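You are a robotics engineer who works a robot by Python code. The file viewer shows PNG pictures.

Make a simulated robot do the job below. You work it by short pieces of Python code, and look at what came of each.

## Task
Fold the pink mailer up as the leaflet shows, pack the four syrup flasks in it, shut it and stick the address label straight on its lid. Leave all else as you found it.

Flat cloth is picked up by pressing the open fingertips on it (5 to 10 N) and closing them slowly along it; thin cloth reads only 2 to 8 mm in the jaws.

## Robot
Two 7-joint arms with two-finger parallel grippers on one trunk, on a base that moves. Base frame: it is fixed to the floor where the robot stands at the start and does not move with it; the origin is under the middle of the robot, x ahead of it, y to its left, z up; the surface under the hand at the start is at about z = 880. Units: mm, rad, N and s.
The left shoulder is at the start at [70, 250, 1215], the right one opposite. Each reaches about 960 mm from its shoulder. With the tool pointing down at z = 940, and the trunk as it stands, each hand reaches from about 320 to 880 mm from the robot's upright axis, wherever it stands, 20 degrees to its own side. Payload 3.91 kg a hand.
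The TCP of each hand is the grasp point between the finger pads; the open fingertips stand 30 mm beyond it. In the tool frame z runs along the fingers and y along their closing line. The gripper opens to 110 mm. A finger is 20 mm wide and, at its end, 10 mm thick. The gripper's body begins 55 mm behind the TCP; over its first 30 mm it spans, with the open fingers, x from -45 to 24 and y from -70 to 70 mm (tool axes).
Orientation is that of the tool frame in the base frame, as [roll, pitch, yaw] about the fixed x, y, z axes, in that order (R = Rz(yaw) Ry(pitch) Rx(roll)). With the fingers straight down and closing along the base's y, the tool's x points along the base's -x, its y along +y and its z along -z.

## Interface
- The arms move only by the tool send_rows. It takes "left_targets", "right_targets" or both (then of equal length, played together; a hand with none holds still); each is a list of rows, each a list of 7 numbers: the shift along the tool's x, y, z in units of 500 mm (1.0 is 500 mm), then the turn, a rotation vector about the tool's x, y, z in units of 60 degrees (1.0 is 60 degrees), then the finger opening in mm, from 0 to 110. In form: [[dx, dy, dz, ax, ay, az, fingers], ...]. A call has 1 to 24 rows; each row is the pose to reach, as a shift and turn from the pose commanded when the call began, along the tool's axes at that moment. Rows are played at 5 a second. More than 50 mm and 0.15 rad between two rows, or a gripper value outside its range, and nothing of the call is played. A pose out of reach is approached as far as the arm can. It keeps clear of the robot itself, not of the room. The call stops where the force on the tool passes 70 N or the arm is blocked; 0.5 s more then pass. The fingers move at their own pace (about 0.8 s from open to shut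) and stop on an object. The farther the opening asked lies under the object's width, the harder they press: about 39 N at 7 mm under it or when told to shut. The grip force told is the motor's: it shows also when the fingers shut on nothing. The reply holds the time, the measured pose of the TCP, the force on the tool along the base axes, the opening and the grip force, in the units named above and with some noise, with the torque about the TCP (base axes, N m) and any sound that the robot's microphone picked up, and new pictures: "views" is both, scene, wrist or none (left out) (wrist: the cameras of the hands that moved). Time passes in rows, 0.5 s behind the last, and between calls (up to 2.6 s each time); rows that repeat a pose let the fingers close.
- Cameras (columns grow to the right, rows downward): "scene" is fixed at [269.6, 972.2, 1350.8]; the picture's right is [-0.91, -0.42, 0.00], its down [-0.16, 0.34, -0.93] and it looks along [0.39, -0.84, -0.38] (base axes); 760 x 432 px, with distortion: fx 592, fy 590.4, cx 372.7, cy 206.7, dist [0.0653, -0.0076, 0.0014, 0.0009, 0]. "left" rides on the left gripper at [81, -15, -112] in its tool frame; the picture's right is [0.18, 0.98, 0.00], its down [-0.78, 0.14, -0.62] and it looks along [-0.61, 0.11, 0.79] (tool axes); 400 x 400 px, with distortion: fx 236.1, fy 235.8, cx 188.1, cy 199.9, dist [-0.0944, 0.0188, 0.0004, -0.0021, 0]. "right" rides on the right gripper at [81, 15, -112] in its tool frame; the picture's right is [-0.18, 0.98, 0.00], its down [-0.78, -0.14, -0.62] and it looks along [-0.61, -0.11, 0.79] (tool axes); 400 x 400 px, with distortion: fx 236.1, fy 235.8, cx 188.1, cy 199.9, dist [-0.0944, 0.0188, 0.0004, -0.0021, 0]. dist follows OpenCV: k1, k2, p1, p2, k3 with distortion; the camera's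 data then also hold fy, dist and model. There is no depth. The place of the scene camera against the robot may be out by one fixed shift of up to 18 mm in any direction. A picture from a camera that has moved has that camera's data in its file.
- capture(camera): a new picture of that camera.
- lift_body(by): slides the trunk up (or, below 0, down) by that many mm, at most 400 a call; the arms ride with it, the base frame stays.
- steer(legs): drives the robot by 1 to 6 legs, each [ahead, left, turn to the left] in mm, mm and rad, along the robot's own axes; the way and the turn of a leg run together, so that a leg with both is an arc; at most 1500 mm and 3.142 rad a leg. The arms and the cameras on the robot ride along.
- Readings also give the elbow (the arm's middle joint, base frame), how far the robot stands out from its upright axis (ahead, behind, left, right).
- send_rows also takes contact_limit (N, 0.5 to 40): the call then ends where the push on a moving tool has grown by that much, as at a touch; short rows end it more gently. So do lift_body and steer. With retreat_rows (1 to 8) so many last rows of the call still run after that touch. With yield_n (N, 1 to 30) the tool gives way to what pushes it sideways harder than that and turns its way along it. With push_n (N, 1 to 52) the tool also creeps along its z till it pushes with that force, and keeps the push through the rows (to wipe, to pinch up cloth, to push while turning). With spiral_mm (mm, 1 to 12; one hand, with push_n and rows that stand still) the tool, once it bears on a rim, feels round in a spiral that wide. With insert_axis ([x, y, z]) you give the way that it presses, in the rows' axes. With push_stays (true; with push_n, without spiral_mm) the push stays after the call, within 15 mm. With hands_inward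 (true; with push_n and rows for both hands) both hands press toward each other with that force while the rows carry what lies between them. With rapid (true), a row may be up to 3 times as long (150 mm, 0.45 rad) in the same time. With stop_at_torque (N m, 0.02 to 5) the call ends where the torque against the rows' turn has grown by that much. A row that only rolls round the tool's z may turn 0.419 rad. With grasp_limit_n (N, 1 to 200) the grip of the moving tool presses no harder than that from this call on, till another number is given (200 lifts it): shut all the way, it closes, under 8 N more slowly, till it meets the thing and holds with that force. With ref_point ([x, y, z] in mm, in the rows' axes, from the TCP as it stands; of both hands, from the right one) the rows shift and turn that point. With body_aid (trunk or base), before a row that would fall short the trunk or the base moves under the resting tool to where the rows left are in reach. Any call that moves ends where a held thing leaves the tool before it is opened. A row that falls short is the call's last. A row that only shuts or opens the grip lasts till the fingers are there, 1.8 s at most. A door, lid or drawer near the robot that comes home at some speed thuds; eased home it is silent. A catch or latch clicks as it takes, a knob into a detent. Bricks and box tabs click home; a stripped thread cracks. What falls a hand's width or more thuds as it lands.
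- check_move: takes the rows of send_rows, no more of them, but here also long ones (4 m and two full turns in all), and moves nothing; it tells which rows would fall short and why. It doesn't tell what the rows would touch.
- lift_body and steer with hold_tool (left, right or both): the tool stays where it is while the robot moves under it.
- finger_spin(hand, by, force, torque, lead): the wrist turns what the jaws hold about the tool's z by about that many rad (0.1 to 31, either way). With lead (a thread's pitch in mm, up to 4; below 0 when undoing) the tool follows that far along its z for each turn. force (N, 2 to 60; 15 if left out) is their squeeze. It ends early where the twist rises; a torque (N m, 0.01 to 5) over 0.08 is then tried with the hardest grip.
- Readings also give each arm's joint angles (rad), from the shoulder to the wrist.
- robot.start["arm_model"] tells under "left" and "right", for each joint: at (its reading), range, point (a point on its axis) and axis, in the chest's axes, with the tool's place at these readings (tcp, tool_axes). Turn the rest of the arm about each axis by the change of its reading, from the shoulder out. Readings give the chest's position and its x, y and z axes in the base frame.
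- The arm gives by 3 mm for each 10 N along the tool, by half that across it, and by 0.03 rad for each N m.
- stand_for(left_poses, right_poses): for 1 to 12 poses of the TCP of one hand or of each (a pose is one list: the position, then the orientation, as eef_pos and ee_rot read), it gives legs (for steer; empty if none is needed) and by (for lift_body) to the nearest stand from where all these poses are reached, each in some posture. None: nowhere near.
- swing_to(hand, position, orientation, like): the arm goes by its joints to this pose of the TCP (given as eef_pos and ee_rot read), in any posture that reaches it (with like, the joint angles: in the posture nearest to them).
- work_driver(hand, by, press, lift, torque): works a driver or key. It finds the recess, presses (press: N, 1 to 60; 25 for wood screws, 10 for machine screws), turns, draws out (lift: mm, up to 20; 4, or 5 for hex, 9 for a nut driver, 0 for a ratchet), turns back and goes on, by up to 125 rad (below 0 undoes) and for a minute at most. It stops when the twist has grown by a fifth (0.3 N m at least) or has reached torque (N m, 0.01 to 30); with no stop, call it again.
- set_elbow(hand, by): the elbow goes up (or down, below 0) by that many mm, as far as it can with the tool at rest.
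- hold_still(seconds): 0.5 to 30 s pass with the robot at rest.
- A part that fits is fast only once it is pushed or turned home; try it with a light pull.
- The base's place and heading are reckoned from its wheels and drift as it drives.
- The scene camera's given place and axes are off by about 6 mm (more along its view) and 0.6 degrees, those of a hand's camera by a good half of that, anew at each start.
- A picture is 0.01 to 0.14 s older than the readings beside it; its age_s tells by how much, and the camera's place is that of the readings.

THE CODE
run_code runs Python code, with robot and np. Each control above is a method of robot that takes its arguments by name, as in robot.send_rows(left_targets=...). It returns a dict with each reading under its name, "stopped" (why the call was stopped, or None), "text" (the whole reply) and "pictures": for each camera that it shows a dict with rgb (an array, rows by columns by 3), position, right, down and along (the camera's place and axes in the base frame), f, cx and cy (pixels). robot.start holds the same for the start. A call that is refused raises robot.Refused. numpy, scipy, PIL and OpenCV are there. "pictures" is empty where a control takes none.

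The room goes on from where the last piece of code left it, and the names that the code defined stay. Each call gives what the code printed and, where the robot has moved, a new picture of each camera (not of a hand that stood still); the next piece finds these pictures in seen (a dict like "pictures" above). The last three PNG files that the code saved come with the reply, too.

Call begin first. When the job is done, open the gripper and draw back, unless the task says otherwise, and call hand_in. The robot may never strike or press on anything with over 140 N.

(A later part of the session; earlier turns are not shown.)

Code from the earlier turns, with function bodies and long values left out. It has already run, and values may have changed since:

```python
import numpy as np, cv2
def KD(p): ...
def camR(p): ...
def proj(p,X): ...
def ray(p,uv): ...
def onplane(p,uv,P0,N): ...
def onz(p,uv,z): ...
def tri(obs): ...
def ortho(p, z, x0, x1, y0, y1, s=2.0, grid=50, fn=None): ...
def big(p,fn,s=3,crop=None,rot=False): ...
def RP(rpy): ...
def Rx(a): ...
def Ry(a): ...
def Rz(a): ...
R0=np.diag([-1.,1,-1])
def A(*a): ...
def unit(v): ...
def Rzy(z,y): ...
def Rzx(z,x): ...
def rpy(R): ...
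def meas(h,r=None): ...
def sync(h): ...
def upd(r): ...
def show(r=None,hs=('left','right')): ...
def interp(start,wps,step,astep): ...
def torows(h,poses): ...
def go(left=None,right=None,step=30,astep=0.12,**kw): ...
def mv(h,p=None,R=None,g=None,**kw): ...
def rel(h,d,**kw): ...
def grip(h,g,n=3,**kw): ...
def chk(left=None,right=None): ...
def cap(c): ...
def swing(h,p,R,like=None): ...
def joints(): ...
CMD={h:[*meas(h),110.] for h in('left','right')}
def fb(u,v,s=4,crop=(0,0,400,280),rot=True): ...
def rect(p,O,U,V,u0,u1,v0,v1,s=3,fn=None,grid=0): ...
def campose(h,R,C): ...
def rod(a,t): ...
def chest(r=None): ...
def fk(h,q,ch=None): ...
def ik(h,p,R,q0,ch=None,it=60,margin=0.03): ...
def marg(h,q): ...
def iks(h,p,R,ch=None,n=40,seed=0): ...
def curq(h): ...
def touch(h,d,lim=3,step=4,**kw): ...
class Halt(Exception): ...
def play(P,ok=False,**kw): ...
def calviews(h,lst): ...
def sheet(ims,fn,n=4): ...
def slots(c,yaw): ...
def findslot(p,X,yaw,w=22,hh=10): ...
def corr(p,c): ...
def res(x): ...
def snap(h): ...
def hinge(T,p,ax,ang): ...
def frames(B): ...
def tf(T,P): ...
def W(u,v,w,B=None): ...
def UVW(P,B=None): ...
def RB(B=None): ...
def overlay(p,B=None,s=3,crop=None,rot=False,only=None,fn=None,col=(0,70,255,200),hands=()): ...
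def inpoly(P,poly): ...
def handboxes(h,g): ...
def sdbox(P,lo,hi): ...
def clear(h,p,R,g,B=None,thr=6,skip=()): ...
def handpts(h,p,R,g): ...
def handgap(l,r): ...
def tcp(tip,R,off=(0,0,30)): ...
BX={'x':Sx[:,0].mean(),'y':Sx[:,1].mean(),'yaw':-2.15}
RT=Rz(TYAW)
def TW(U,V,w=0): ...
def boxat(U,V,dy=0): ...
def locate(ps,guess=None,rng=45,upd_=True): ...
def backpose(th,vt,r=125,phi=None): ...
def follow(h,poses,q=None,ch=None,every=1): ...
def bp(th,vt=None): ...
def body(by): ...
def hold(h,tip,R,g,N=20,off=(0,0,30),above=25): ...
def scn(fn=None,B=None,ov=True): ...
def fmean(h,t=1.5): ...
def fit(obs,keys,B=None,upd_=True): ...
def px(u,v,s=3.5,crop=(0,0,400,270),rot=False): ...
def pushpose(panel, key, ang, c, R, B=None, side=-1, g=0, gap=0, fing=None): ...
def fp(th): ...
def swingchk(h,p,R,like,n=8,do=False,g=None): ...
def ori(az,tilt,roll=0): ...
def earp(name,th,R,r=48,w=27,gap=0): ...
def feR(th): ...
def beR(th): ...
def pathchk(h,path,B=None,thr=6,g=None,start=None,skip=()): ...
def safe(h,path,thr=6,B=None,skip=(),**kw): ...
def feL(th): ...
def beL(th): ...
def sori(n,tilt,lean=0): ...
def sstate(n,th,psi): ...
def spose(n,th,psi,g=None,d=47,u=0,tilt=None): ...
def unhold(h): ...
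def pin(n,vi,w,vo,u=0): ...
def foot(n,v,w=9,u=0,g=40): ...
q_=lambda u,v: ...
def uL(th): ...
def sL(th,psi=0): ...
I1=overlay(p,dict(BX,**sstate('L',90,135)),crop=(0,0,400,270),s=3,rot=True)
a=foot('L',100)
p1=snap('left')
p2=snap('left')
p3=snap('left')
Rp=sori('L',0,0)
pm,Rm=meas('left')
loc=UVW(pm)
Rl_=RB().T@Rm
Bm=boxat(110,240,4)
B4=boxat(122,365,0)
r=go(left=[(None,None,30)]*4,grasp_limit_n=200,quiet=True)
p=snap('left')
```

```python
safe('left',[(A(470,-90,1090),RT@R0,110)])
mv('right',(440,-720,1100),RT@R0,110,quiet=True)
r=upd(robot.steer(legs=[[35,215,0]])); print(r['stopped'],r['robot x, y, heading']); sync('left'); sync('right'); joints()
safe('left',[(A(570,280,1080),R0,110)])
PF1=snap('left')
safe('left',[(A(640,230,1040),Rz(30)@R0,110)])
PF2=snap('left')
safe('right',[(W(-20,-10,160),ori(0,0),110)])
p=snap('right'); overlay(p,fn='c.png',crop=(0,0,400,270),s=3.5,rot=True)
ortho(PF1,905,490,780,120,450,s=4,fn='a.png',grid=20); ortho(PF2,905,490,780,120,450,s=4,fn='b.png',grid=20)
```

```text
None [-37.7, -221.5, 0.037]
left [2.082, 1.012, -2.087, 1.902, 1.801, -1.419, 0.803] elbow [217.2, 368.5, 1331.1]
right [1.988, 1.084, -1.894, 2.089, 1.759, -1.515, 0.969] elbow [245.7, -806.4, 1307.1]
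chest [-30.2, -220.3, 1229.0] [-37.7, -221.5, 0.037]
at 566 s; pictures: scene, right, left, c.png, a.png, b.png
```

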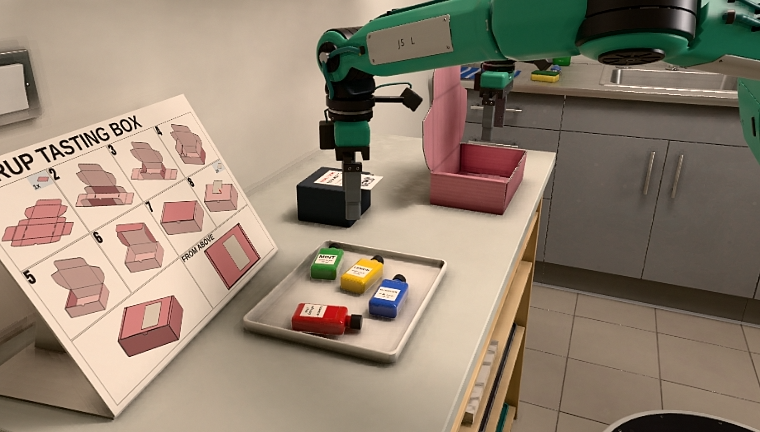

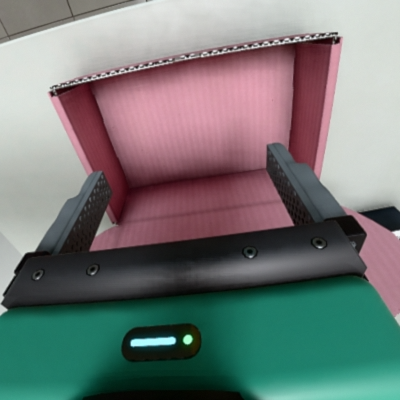

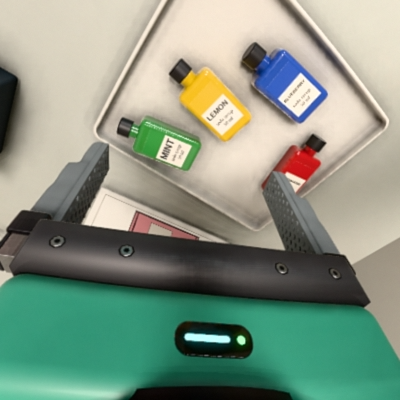

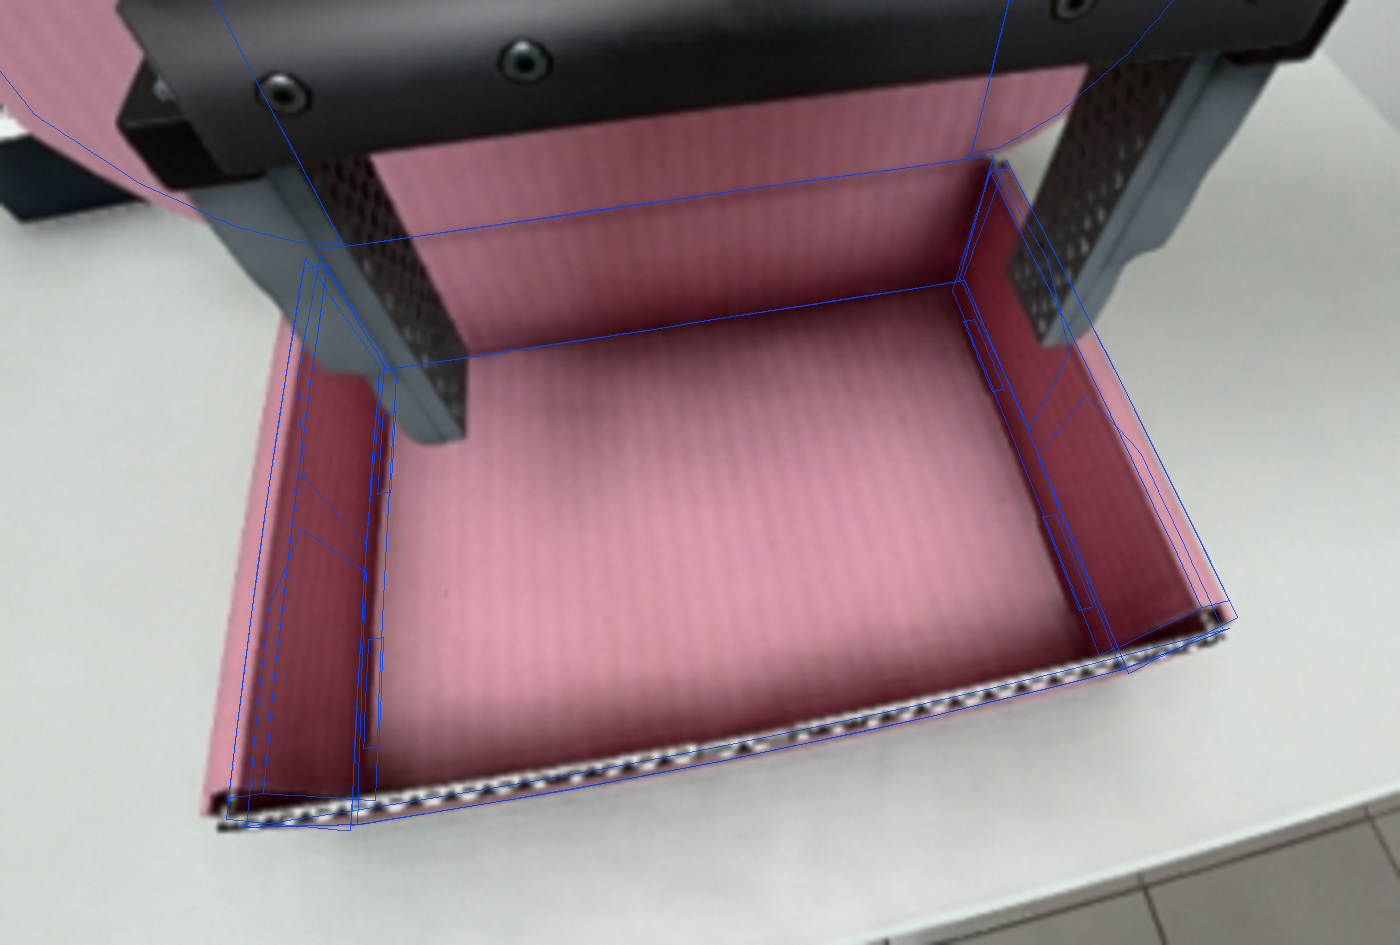

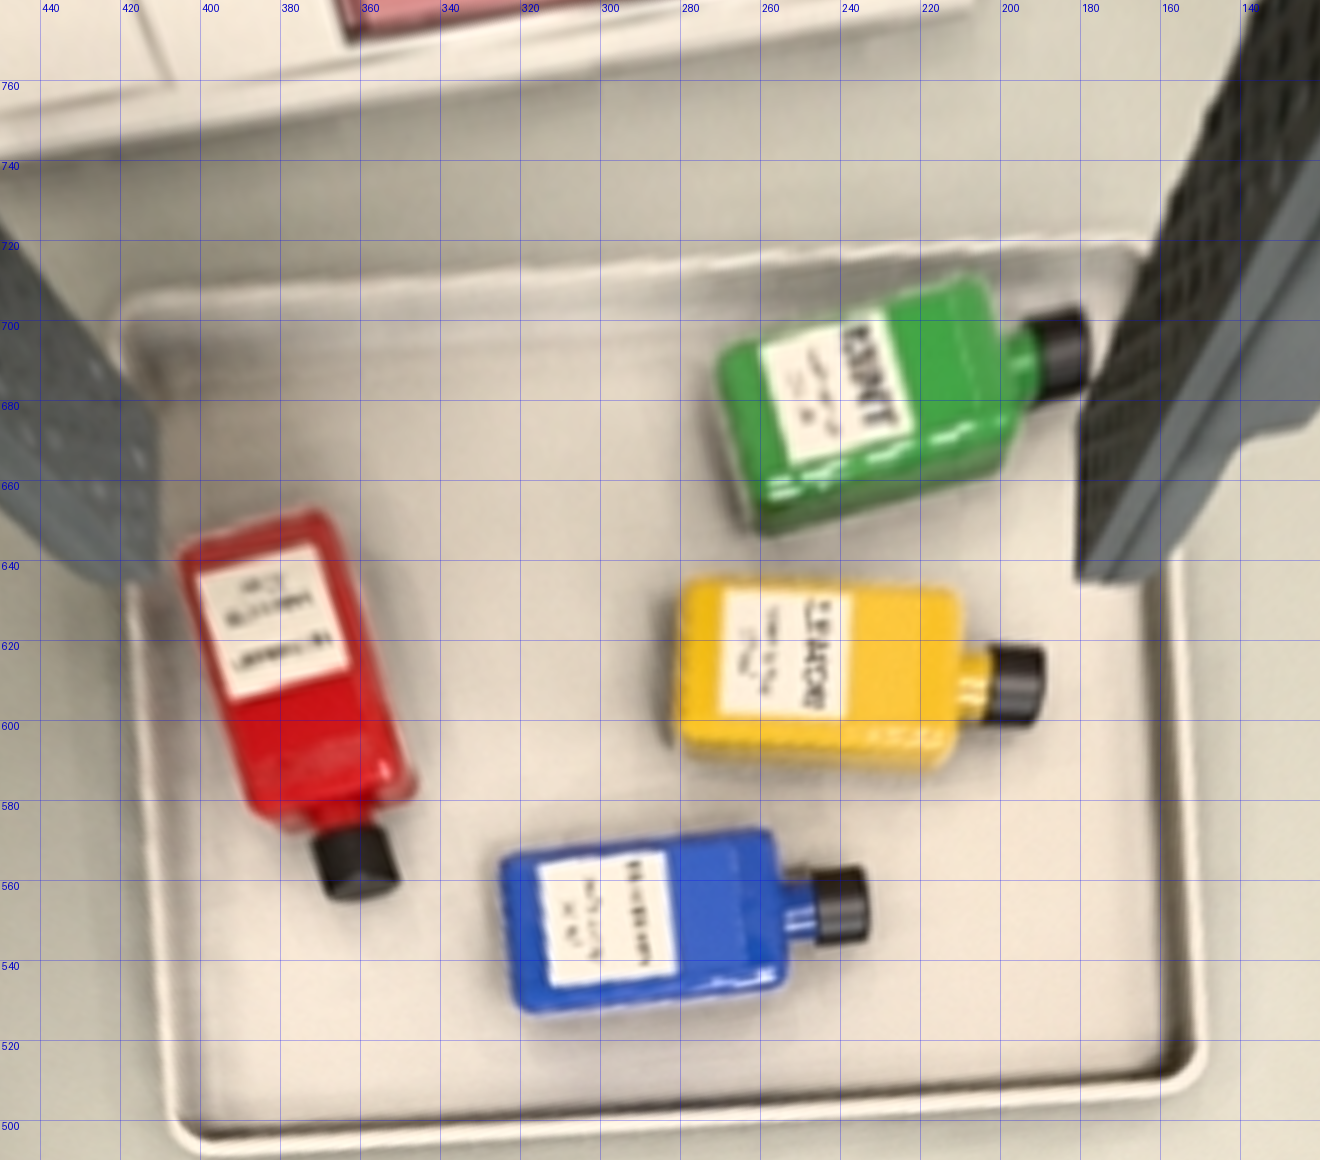

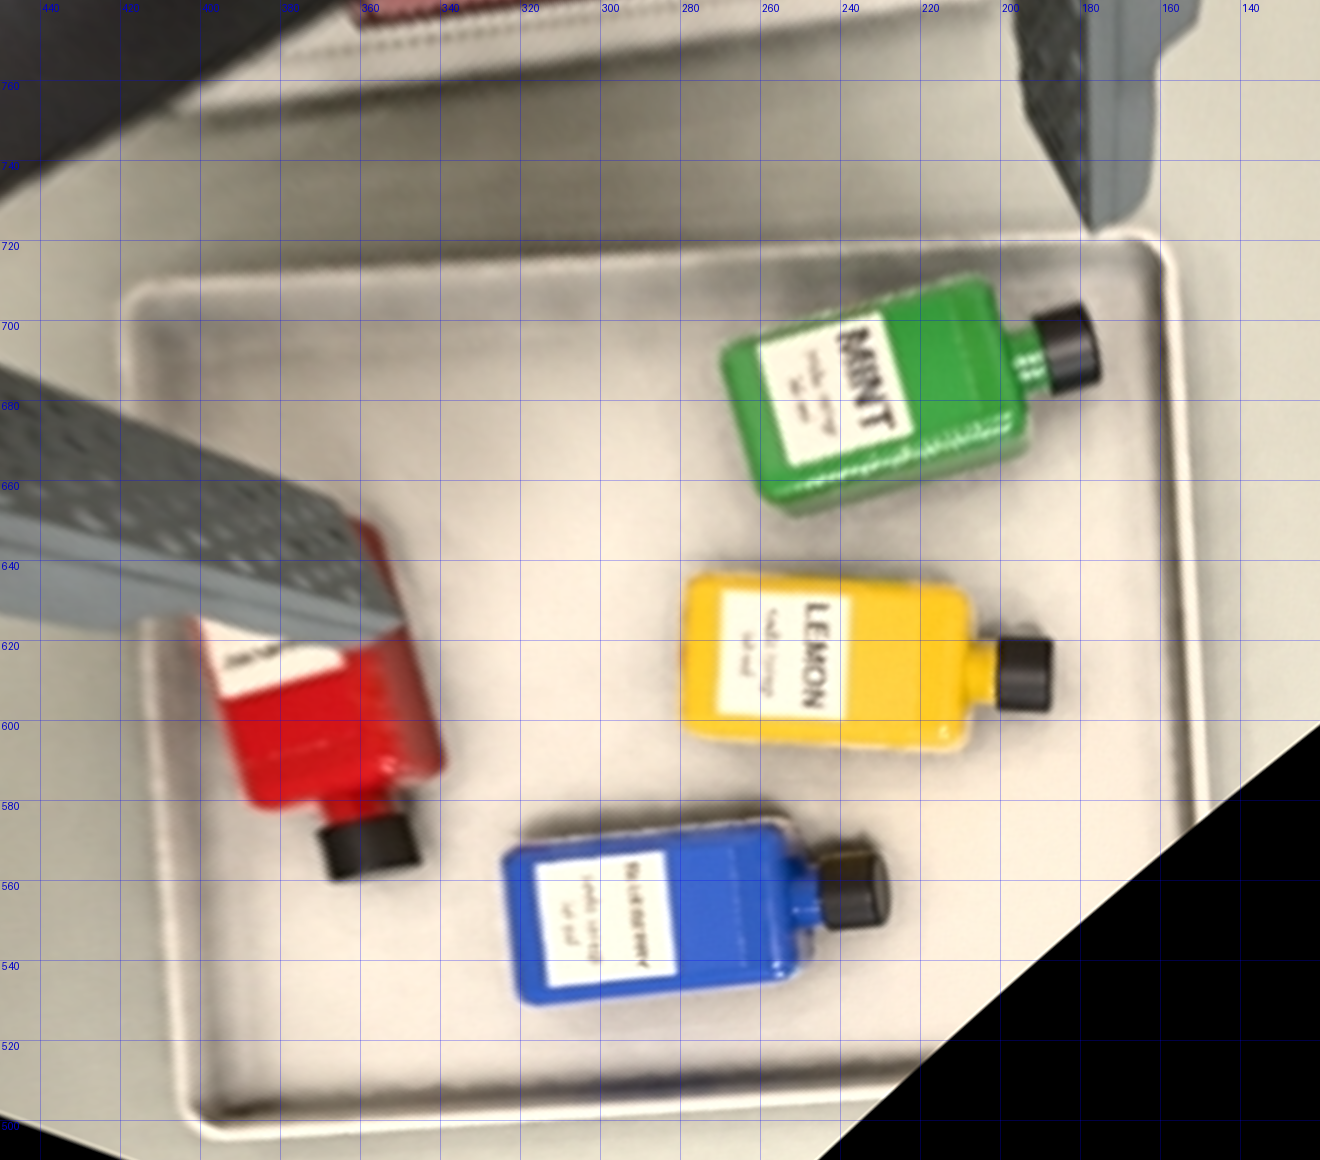

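```python
fit([(p,'base',(-24.2,-108.3,1.2),q_(1038,522)),(p,'base',(-55,-108.3,1.2),q_(1079,612)),(p,'front',(-142.7,113.3),q_(219,826)),(p,'front',(-142.7,-113.3),q_(1226,636)),(p,'back',(142.7,-113.3),q_(992,157)),(p,'sideL',(-76,185),q_(206,815)),(p,'sideR',(-76,-185),q_(1229,618))],['x','y','yaw','front','back'])
safe('right',[(A(440,-560,1100),RT@R0,110)])
FL={'blue':(A(551.3,288.6),-85.0),'yellow':(A(615.8,244.2),-92.7),'green':(A(685.4,231.8),-74.7),'red':(A(614.8,379.4),-165.2)}
def fdir(a): return A(np.cos(np.radians(a)),np.sin(np.radians(a)))
c,a=FL['green']; gp=c-fdir(a)*20
Rg=Rz(a)@R0
safe('left',[(A(*gp,1010),Rg,50)])
PF3=snap('left')
safe('left',[(A(*gp,950),Rg,50)]); go(left=[(A(*gp,945),Rg,50)])
PF4=snap('left')
sheet([ortho(p_,898,630,760,160,330,s=4.5,grid=10) for p_ in(PF1,PF2,PF3,PF4)],'a.png',2)
big(PF4,'b.png',5,(90,60,300,260),rot=True)
```

```text
{'x': 561.5, 'y': -232.6, 'yaw': 2.0, 'front': 86.7, 'back': 85.9} res [ 0.53  0.41  2.09 -0.41 -2.09 -0.29  1.59 -0.57  0.55 -0.31 -2.02  0.12  0.43 -1.49]
  L [679.8 250.5 945. ] err [-0.32 -0.59  0.  ] 0.2deg F [0.3, -0.7, 0.4] g 50.3 0.1
   left joints allow a turn about the tool's z of: [1.745, -4.189]
at 576 s; pictures: scene, right, left, a.png, b.png
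```

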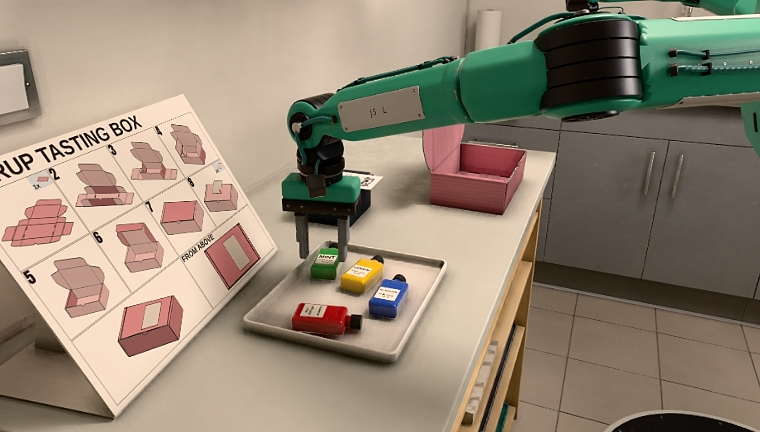

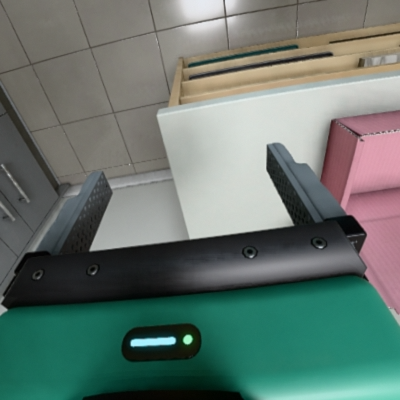

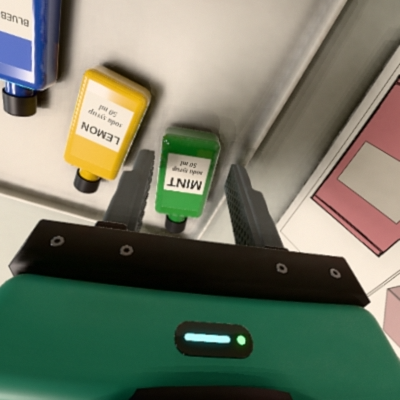

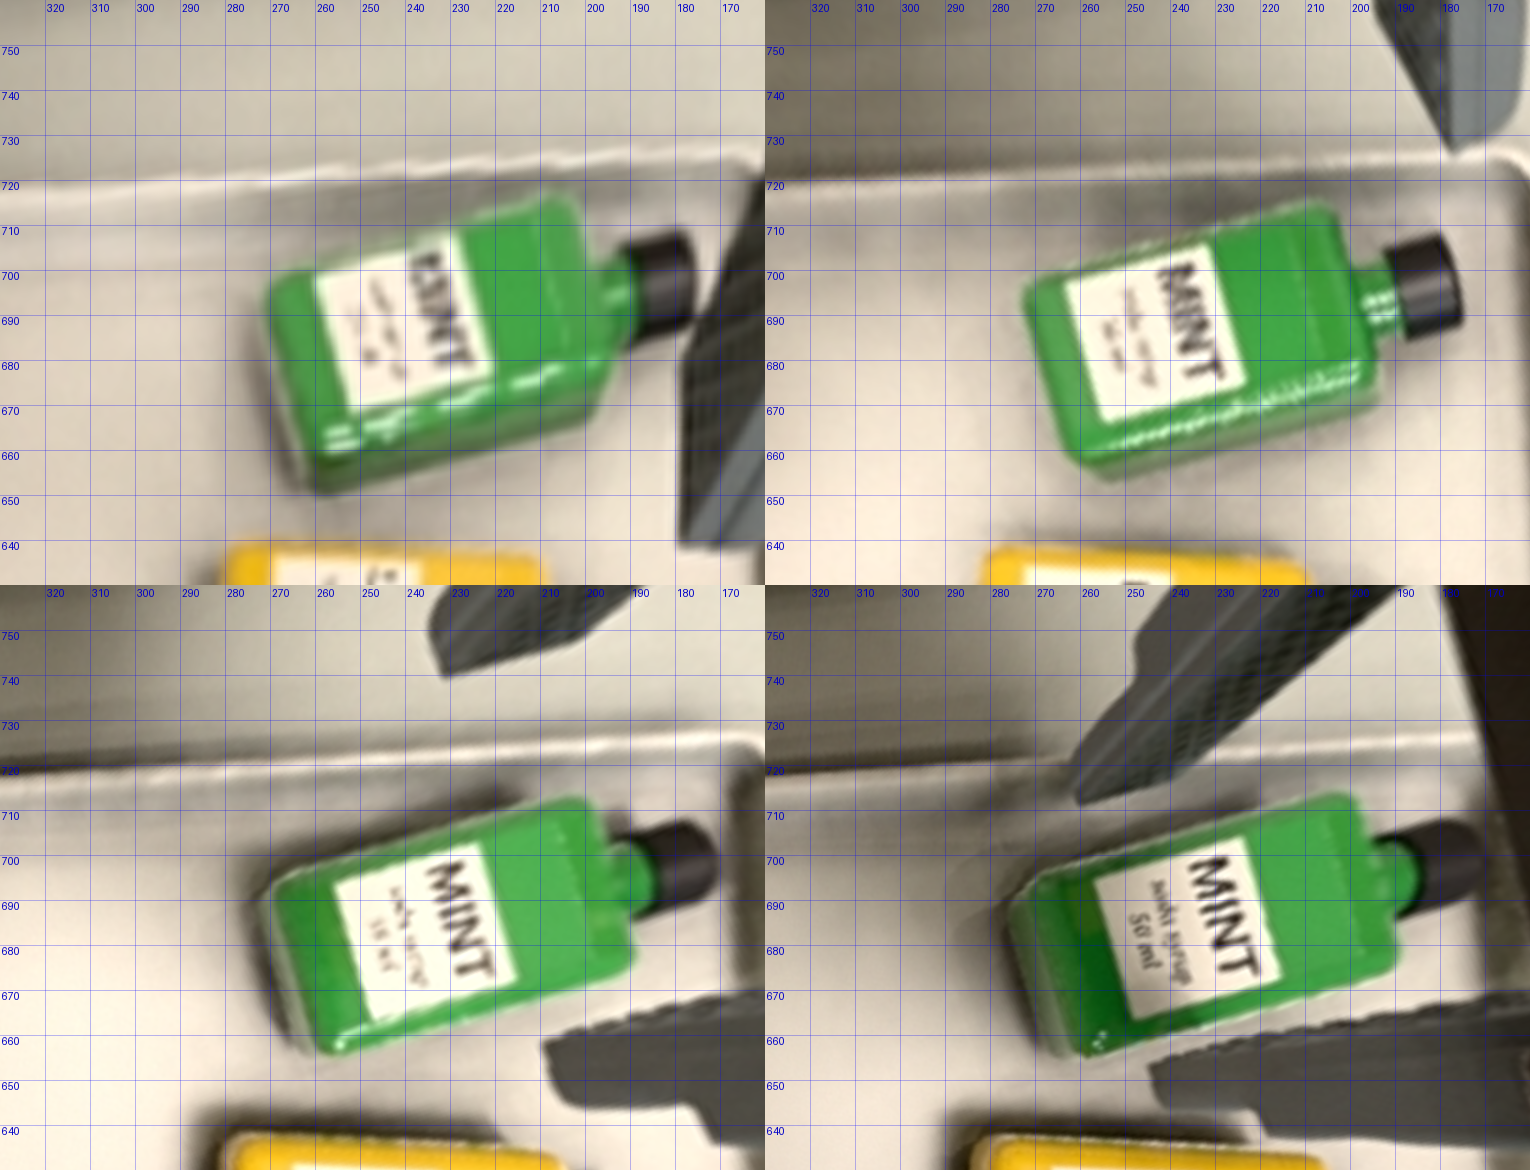

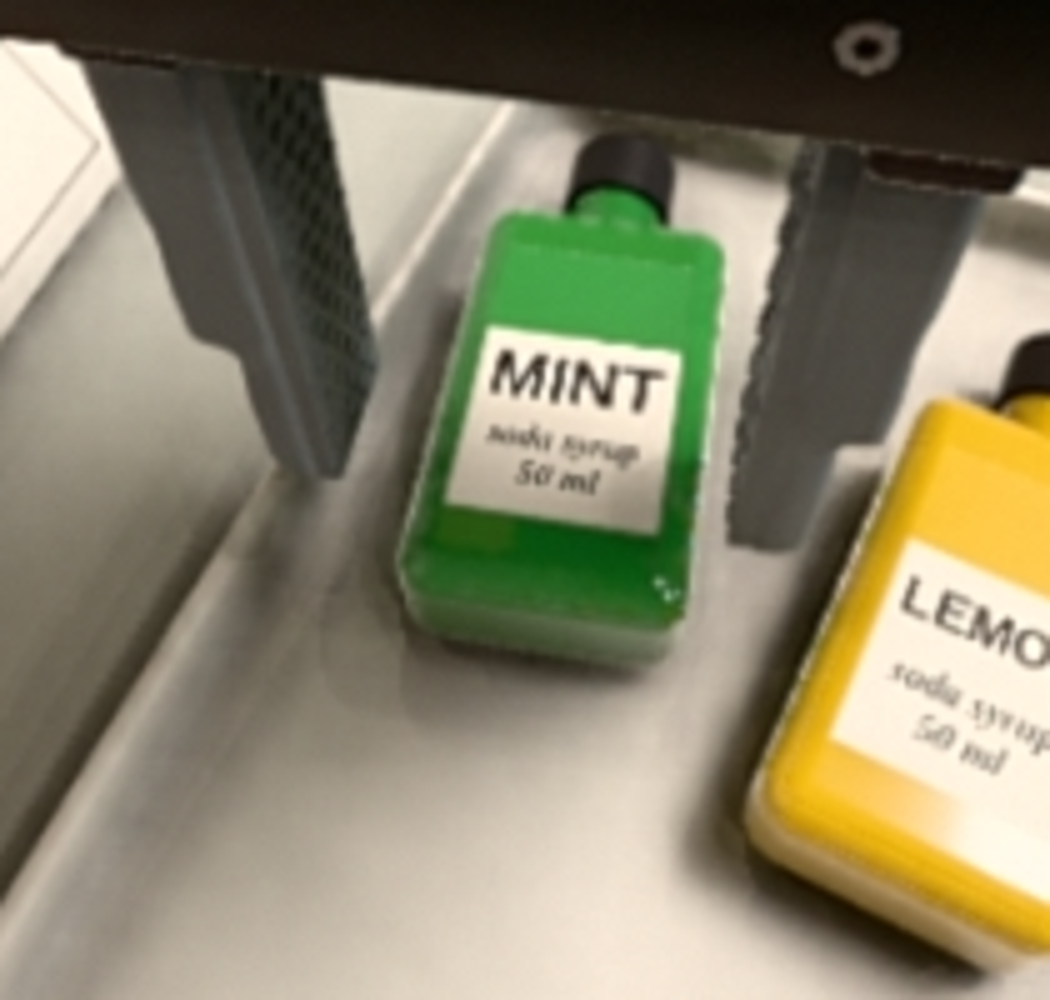

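```python
n_=A(0.965,0.264)
gp2=gp-n_*1.5
go(left=[(A(*gp2,940),Rg,50)],quiet=True)
r=go(left=[(A(*gp2,918),Rg,50)],step=3,contact_limit=3)
if r['stopped']: raise Halt('touch')
r=go(left=[(None,None,0)]*6,grasp_limit_n=22,ok=True)
sync('left'); GZ=CMD['left'][0][2]
r=rel('left',(0,0,70),step=12); print(fmean('left',2))
p=snap('left'); P,R=meas('left')
rect(p,P+A(0,0,905-GZ),R[:,1],-R[:,0],-50,50,-40,90,7,fn='a.png',grid=10)
```

```text
L [678.5 251.5 918.5] err [-0.18  0.8   0.5 ] 0.2deg F [0.2, 0.1, -0.9] g 50.3 0.1
   left joints allow a turn about the tool's z of: [1.745, -4.189]
  L [678.2 251.9 918.3] err [-0.48  1.2   0.3 ] 0.1deg F [-0.4, -0.8, -0.6] g 41.4 22.6
   left joints allow a turn about the tool's z of: [1.745, -4.189]
  L [677.7 250.6 988.2] err [-0.5 -1.3 -0.1] 0.1deg F [0.2, -0.7, -1.0] g 41.4 23.8
   left joints allow a turn about the tool's z of: [1.92, -4.189]
[ 0.07  0.14 -0.79]
at 585 s; pictures: scene, left, a.png
```

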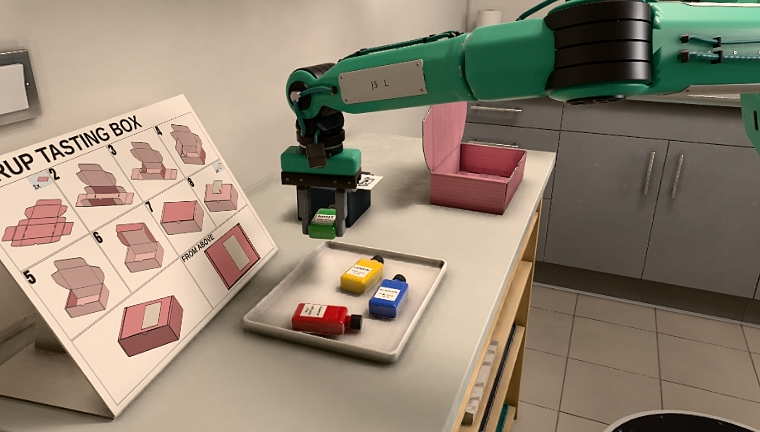

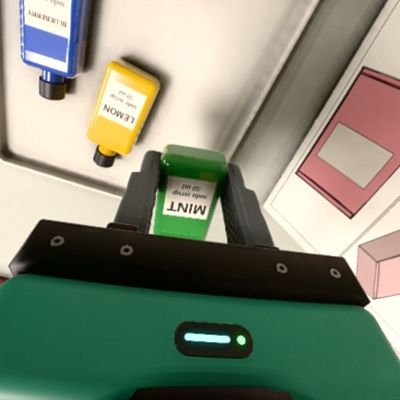

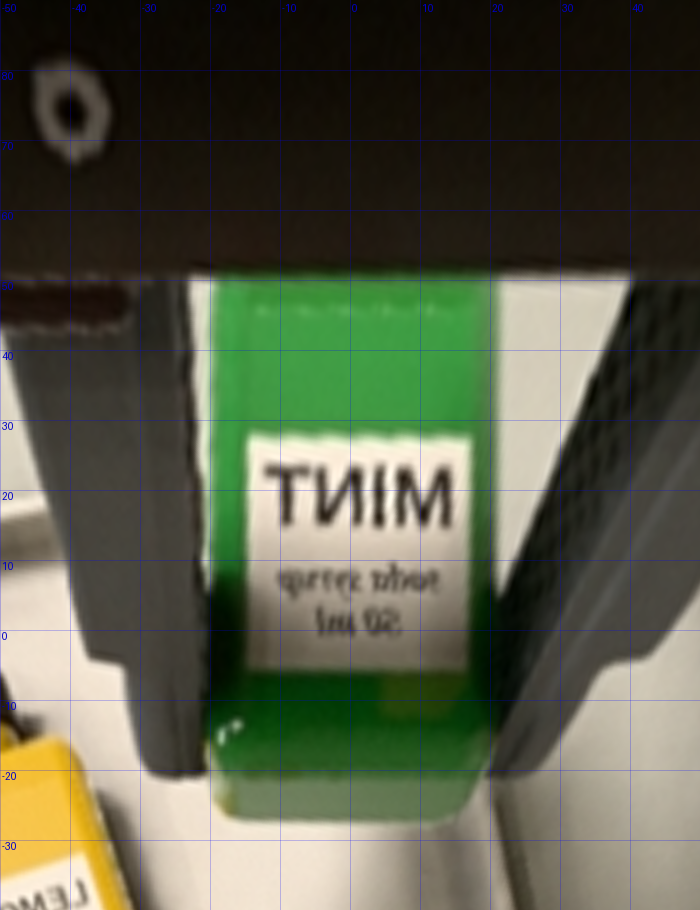

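```python
Rb=ori(0,0)
safe('left',[(A(640,240,1020),Rg),(A(500,80,1020),Rb),(W(-29,-66,140),Rb)])
go(left=[(W(-29,-66,110),Rb)],quiet=True); sync('left')
go(left=[(W(-29,-66,55),Rb)],step=6,contact_limit=4); sync('left')
p=snap('left'); overlay(p,fn='a.png',crop=(0,0,400,270),s=3,rot=True)
go(left=[(W(-29,-66,48),Rb)],quiet=True)
r=go(left=[(W(-29,-66,33),Rb)],step=2,contact_limit=3); print(UVW(meas('left')[0]))
```

```text
L [ 534.6 -301.5  935. ] err [-0.14 -1.9  -0.2 ] 0.3deg F [-0.4, 0.3, -0.4] g 41.4 22.9
   left joints allow a turn about the tool's z of: [4.363, -1.92]
  L [ 533.6 -300.5  916.8] err [-1.14 -0.9   3.6 ] 0.3deg F [-0.2, -0.1, 0.1] g 41.4 22.7
  STOP stopped in row 8 (left hand): the force on the tool changed by as much as was asked; the commanded pose now lies on the row's line, as far along as the tool got
   left joints allow a turn about the tool's z of: [4.363, -1.92] | stopped in row 8 (left hand): the force on the tool changed by as much as was asked; the commanded pose now lies on the row's line, as far along as the tool got
[-30.17 -66.86  36.6 ]
at 598 s; pictures: scene, left, a.png
```

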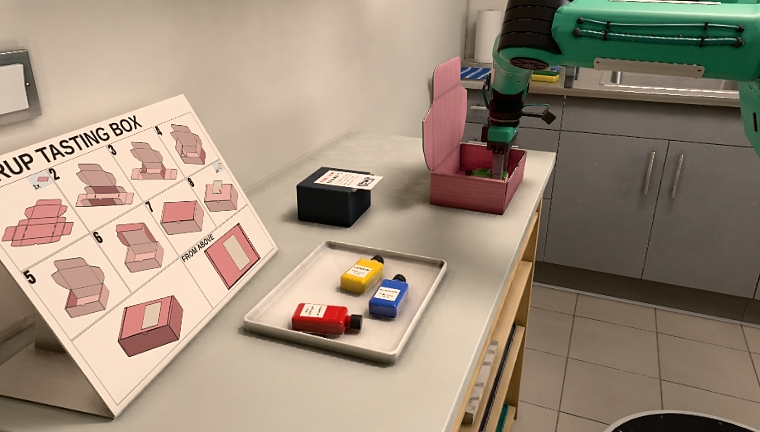

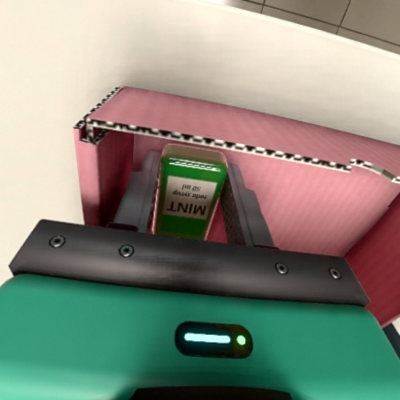

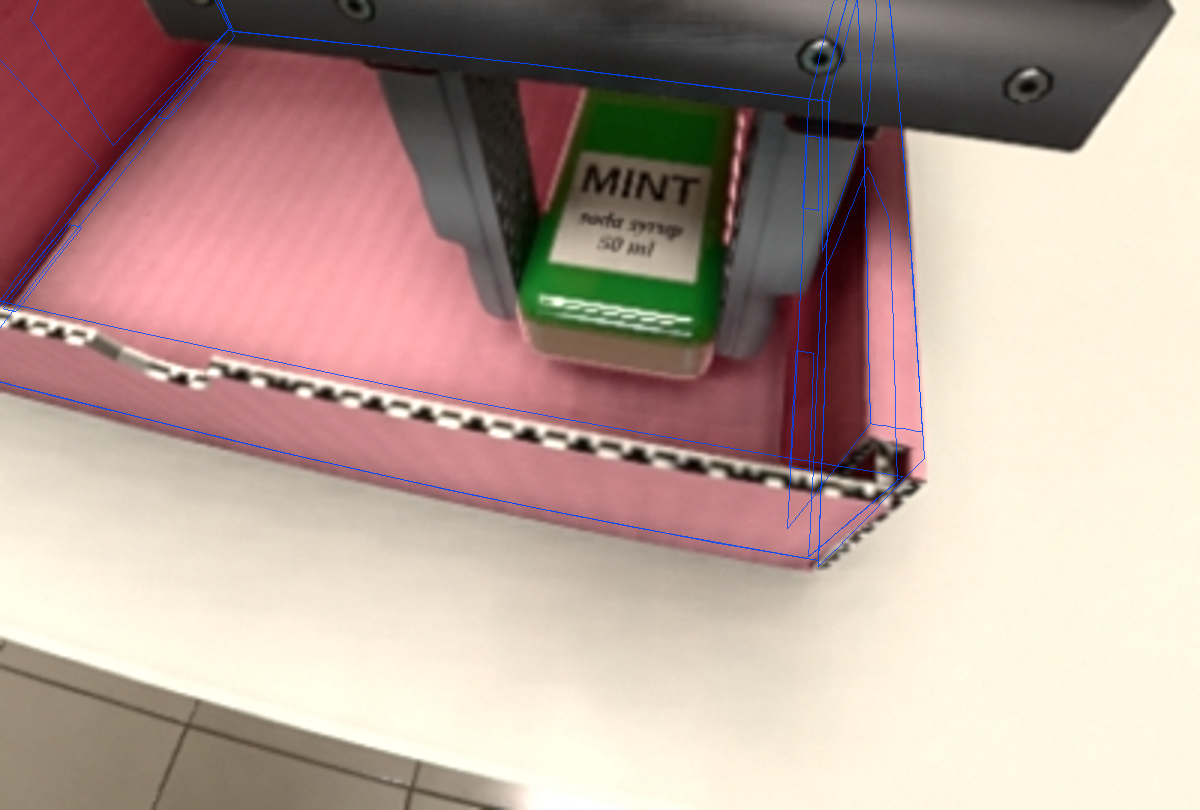

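```python
go(left=[(None,None,46)]*4,quiet=True)
rel('left',(0,0,90),step=12,quiet=True); sync('left')
def hover(name):
    c,a=FL[name]; cc=c+fdir(a)*11; Rg=Rz(a+90)@R0
    safe('left',[(A(500,80,1020),Rz(10)@R0,104),(A(*cc,1000),Rg,104)])
    go(left=[(A(*cc,950),Rg,104)],quiet=True); sync('left'); go(left=[(A(*cc,945),Rg,104)],quiet=True)
    p=snap('left'); P,R=meas('left')
    rect(p,A(P[0],P[1],905),-R[:,1],-R[:,0],-80,80,-45,45,7,fn='a.png',grid=10)
    return cc,Rg
cc,Rg=hover('yellow'); show()
```

```text
L [615.5 233.  946.3] err [ 0.22 -0.21  1.3 ] 0.3deg F [-0.1, -0.3, -0.1] g 103.6 0.0
  R [ 436.1 -558.2 1099.1] err [-0.3  0.6 -0.3] 0.0deg F [0.1, 0.2, -0.8] g 109.6 0.0
at 609 s; pictures: scene, left, a.png
```

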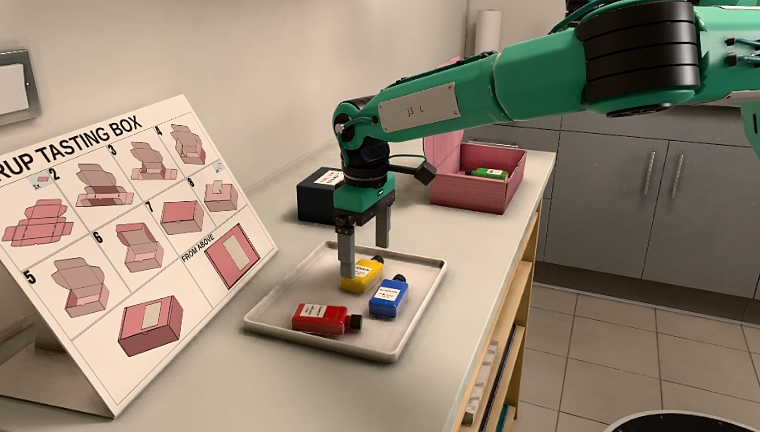

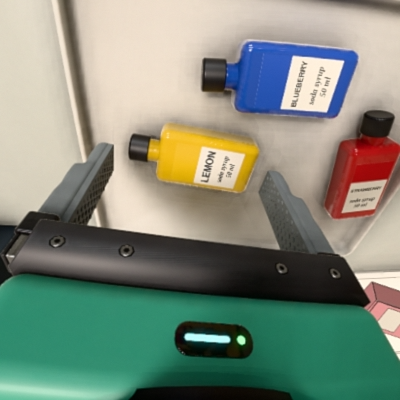

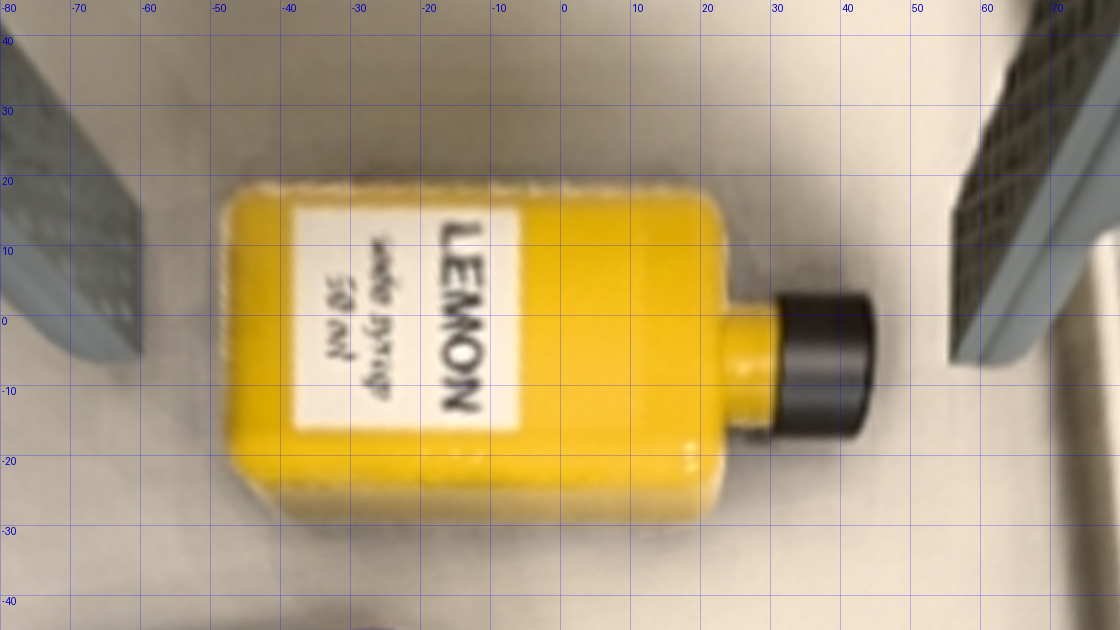

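```python
def pick(cc,Rg):
    go(left=[(A(*cc,940),Rg,106)],quiet=True)
    r=go(left=[(A(*cc,918),Rg,106)],step=3,contact_limit=3,quiet=True)
    if r['stopped']: raise Halt('touch')
    r=go(left=[(None,None,0)]*6,grasp_limit_n=20,ok=True)
    sync('left'); gz=CMD['left'][0][2]
    r=rel('left',(0,0,100),step=12,quiet=True); print(fmean('left',1.5)); sync('left')
    p=snap('left'); P,R=meas('left')
    rect(p,P+A(0,0,905-gz),-R[:,1],-R[:,0],-80,80,-45,45,7,fn='a.png',grid=10)
    return gz
def carry(v,u=0):
    Rb=ori(90,0)
    safe('left',[(A(520,90,1020),Rz(20)@R0),(W(-30,110,140),ori(60,0)),(W(u-10,v,135),Rb)],thr=4)
    go(left=[(W(u,v,112),Rb)],quiet=True); sync('left')
    r=go(left=[(W(u,v,68),Rb)],step=6,contact_limit=4,quiet=True); sync('left')
    if r['stopped']: raise Halt('touch')
    go(left=[(W(u,v,64),Rb)],quiet=True)
    p=snap('left'); P=UVW(meas('left')[0]); print(P)
    rect(p,W(0,0,24),RB()@A(0,-1,0),RB()@A(1,0,0),-120,120,-80,80,5,fn='b.png',grid=10)
def setdown(v,u=0):
    Rb=ori(90,0); sync('left')
    r=go(left=[(W(u,v,50),Rb)],step=3,contact_limit=3,quiet=True)
    if r['stopped']: raise Halt('touch early')
    r=go(left=[(W(u,v,32),Rb)],step=2,contact_limit=3,quiet=True); w=UVW(meas('left')[0]); print(w)
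    if w[2]>40: raise Halt('high')
    go(left=[(None,None,100)]*4,quiet=True)
    rel('left',(0,0,90),step=12,quiet=True); sync('left')
cc=cc-fdir(FL['yellow'][1])*1
pick(cc,Rg); carry(-20.5)
```

```text
L [614.9 235.4 917.8] err [-0.43  1.19 -0.2 ] 0.3deg F [-0.3, 0.1, -0.6] g 92.5 19.2
   left joints allow a turn about the tool's z of: [3.316, -2.793]
[-0.11  0.14 -0.78]
[ -0.21 -18.96  66.  ]
at 628 s; pictures: scene, left, a.png, b.png
```

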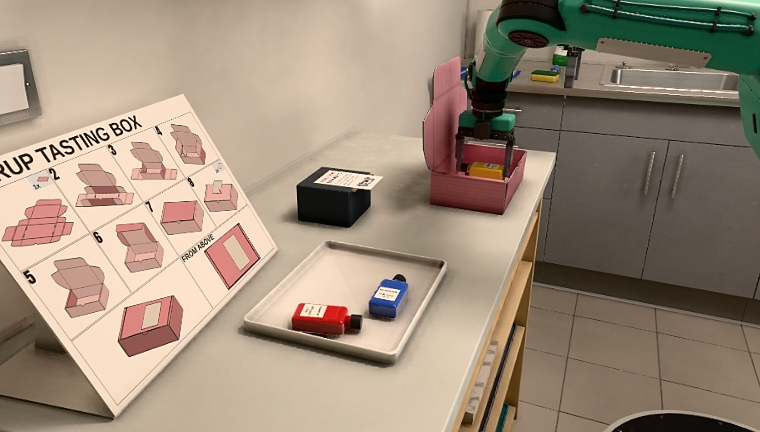

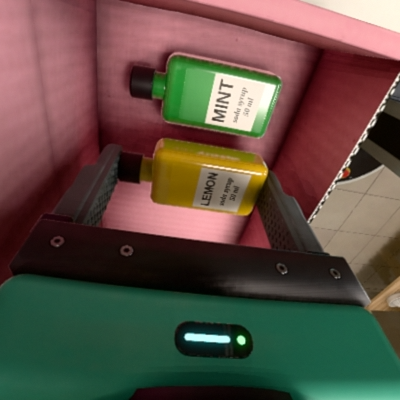

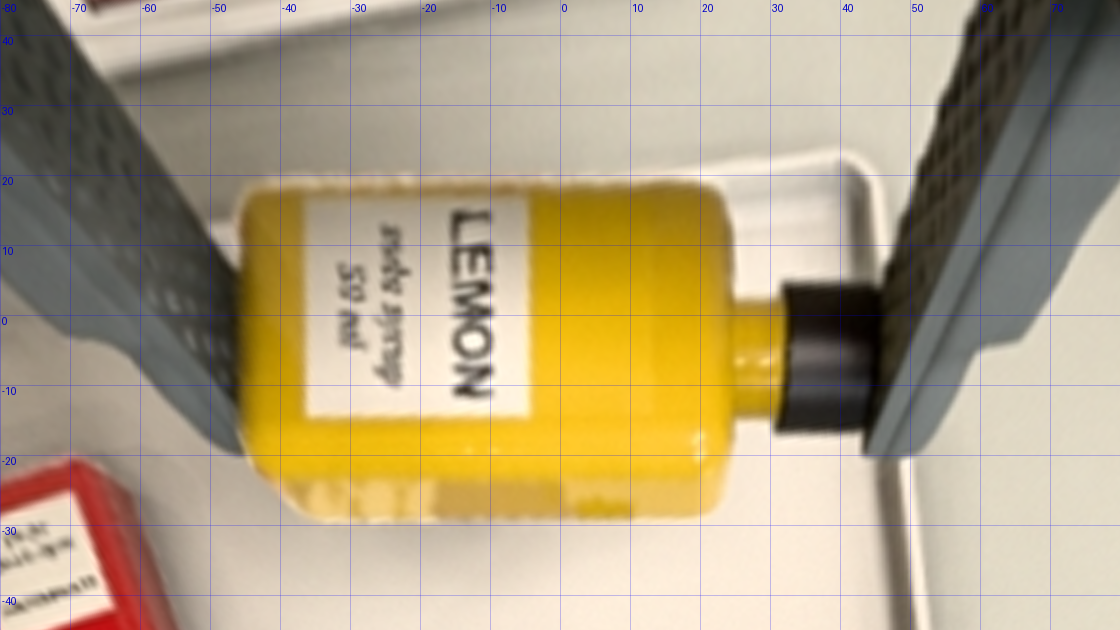

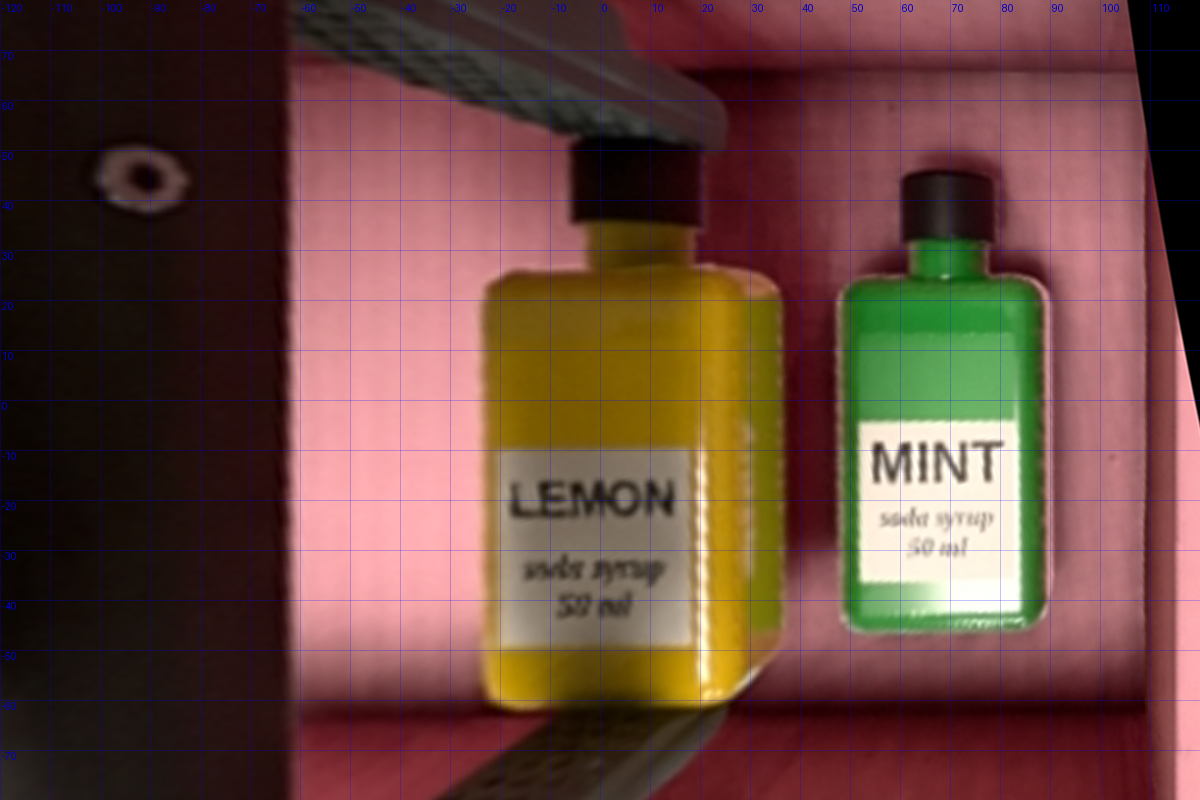

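```python
go(left=[(W(0,-23,64),ori(90,0))],quiet=True)
setdown(-23)
safe('left',[(W(-30,110,140),ori(60,0))])
cc,Rg=hover('blue'); show()
```

```text
L [ 563.9 -256.4  916.7] err [ 1.65 -0.77  4.5 ] 0.2deg F [0.9, 0.0, 0.4] g 92.5 19.2
  STOP stopped in row 9 (left hand): the force on the tool changed by as much as was asked; the commanded pose now lies on the row's line, as far along as the tool got
   left joints allow a turn about the tool's z of: [5.76, -0.175] | stopped in row 9 (left hand): the force on the tool changed by as much as was asked; the commanded pose now lies on the row's line, as far along as the tool got
[  1.62 -23.83  36.5 ]
  L [552.7 279.1 946.6] err [0.44 1.46 1.6 ] 0.2deg F [-0.1, -0.5, -0.8] g 104.2 0.1
  R [ 436.4 -558.4 1099. ] err [ 0.   0.4 -0.4] 0.0deg F [0.3, -0.4, -0.5] g 109.6 0.1
at 643 s; pictures: scene, left, a.png
```

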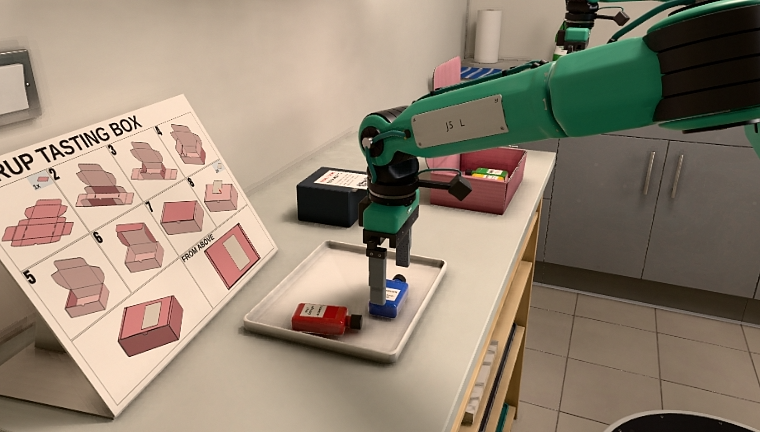

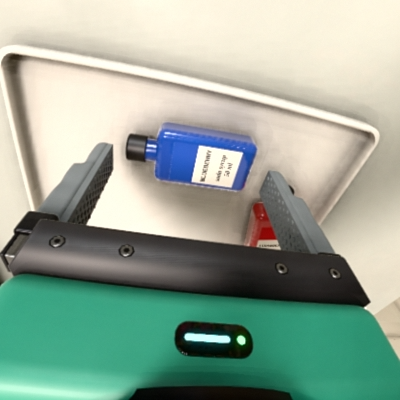

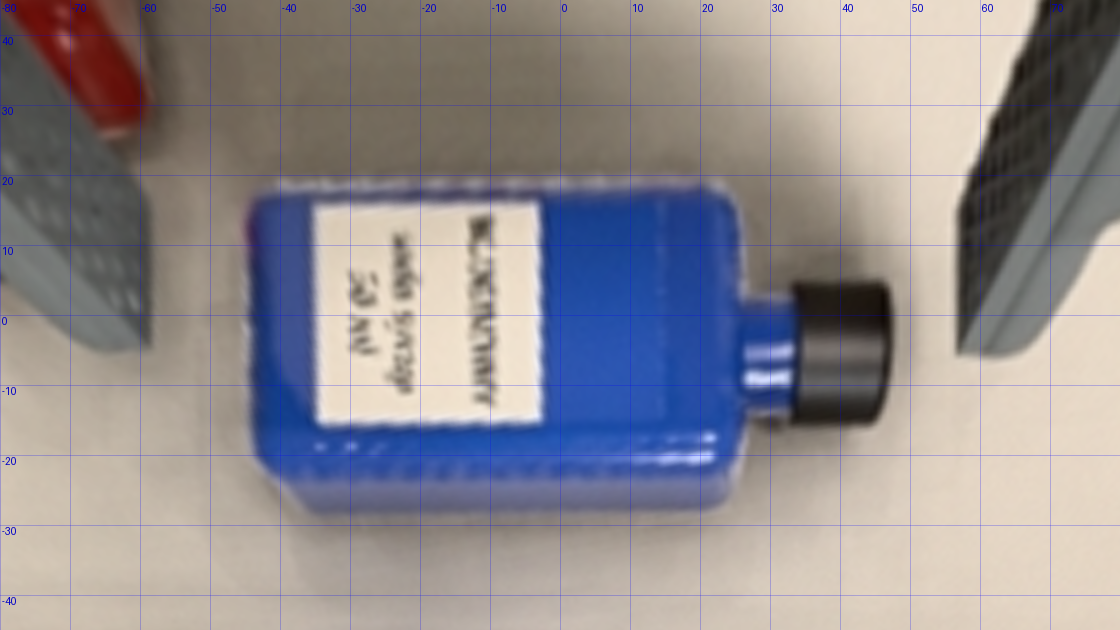

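```python
pick(cc+fdir(FL['blue'][1])*1,Rg); carry(22)
```

```text
L [554.2 276.8 920. ] err [1.85 0.15 2.  ] 0.2deg F [-0.6, -0.1, -0.3] g 92.6 18.1
   left joints allow a turn about the tool's z of: [3.316, -2.618]
[-0.24  0.07 -0.87]
[-0.06 20.66 61.5 ]
at 661 s; pictures: scene, left, a.png, b.png
```

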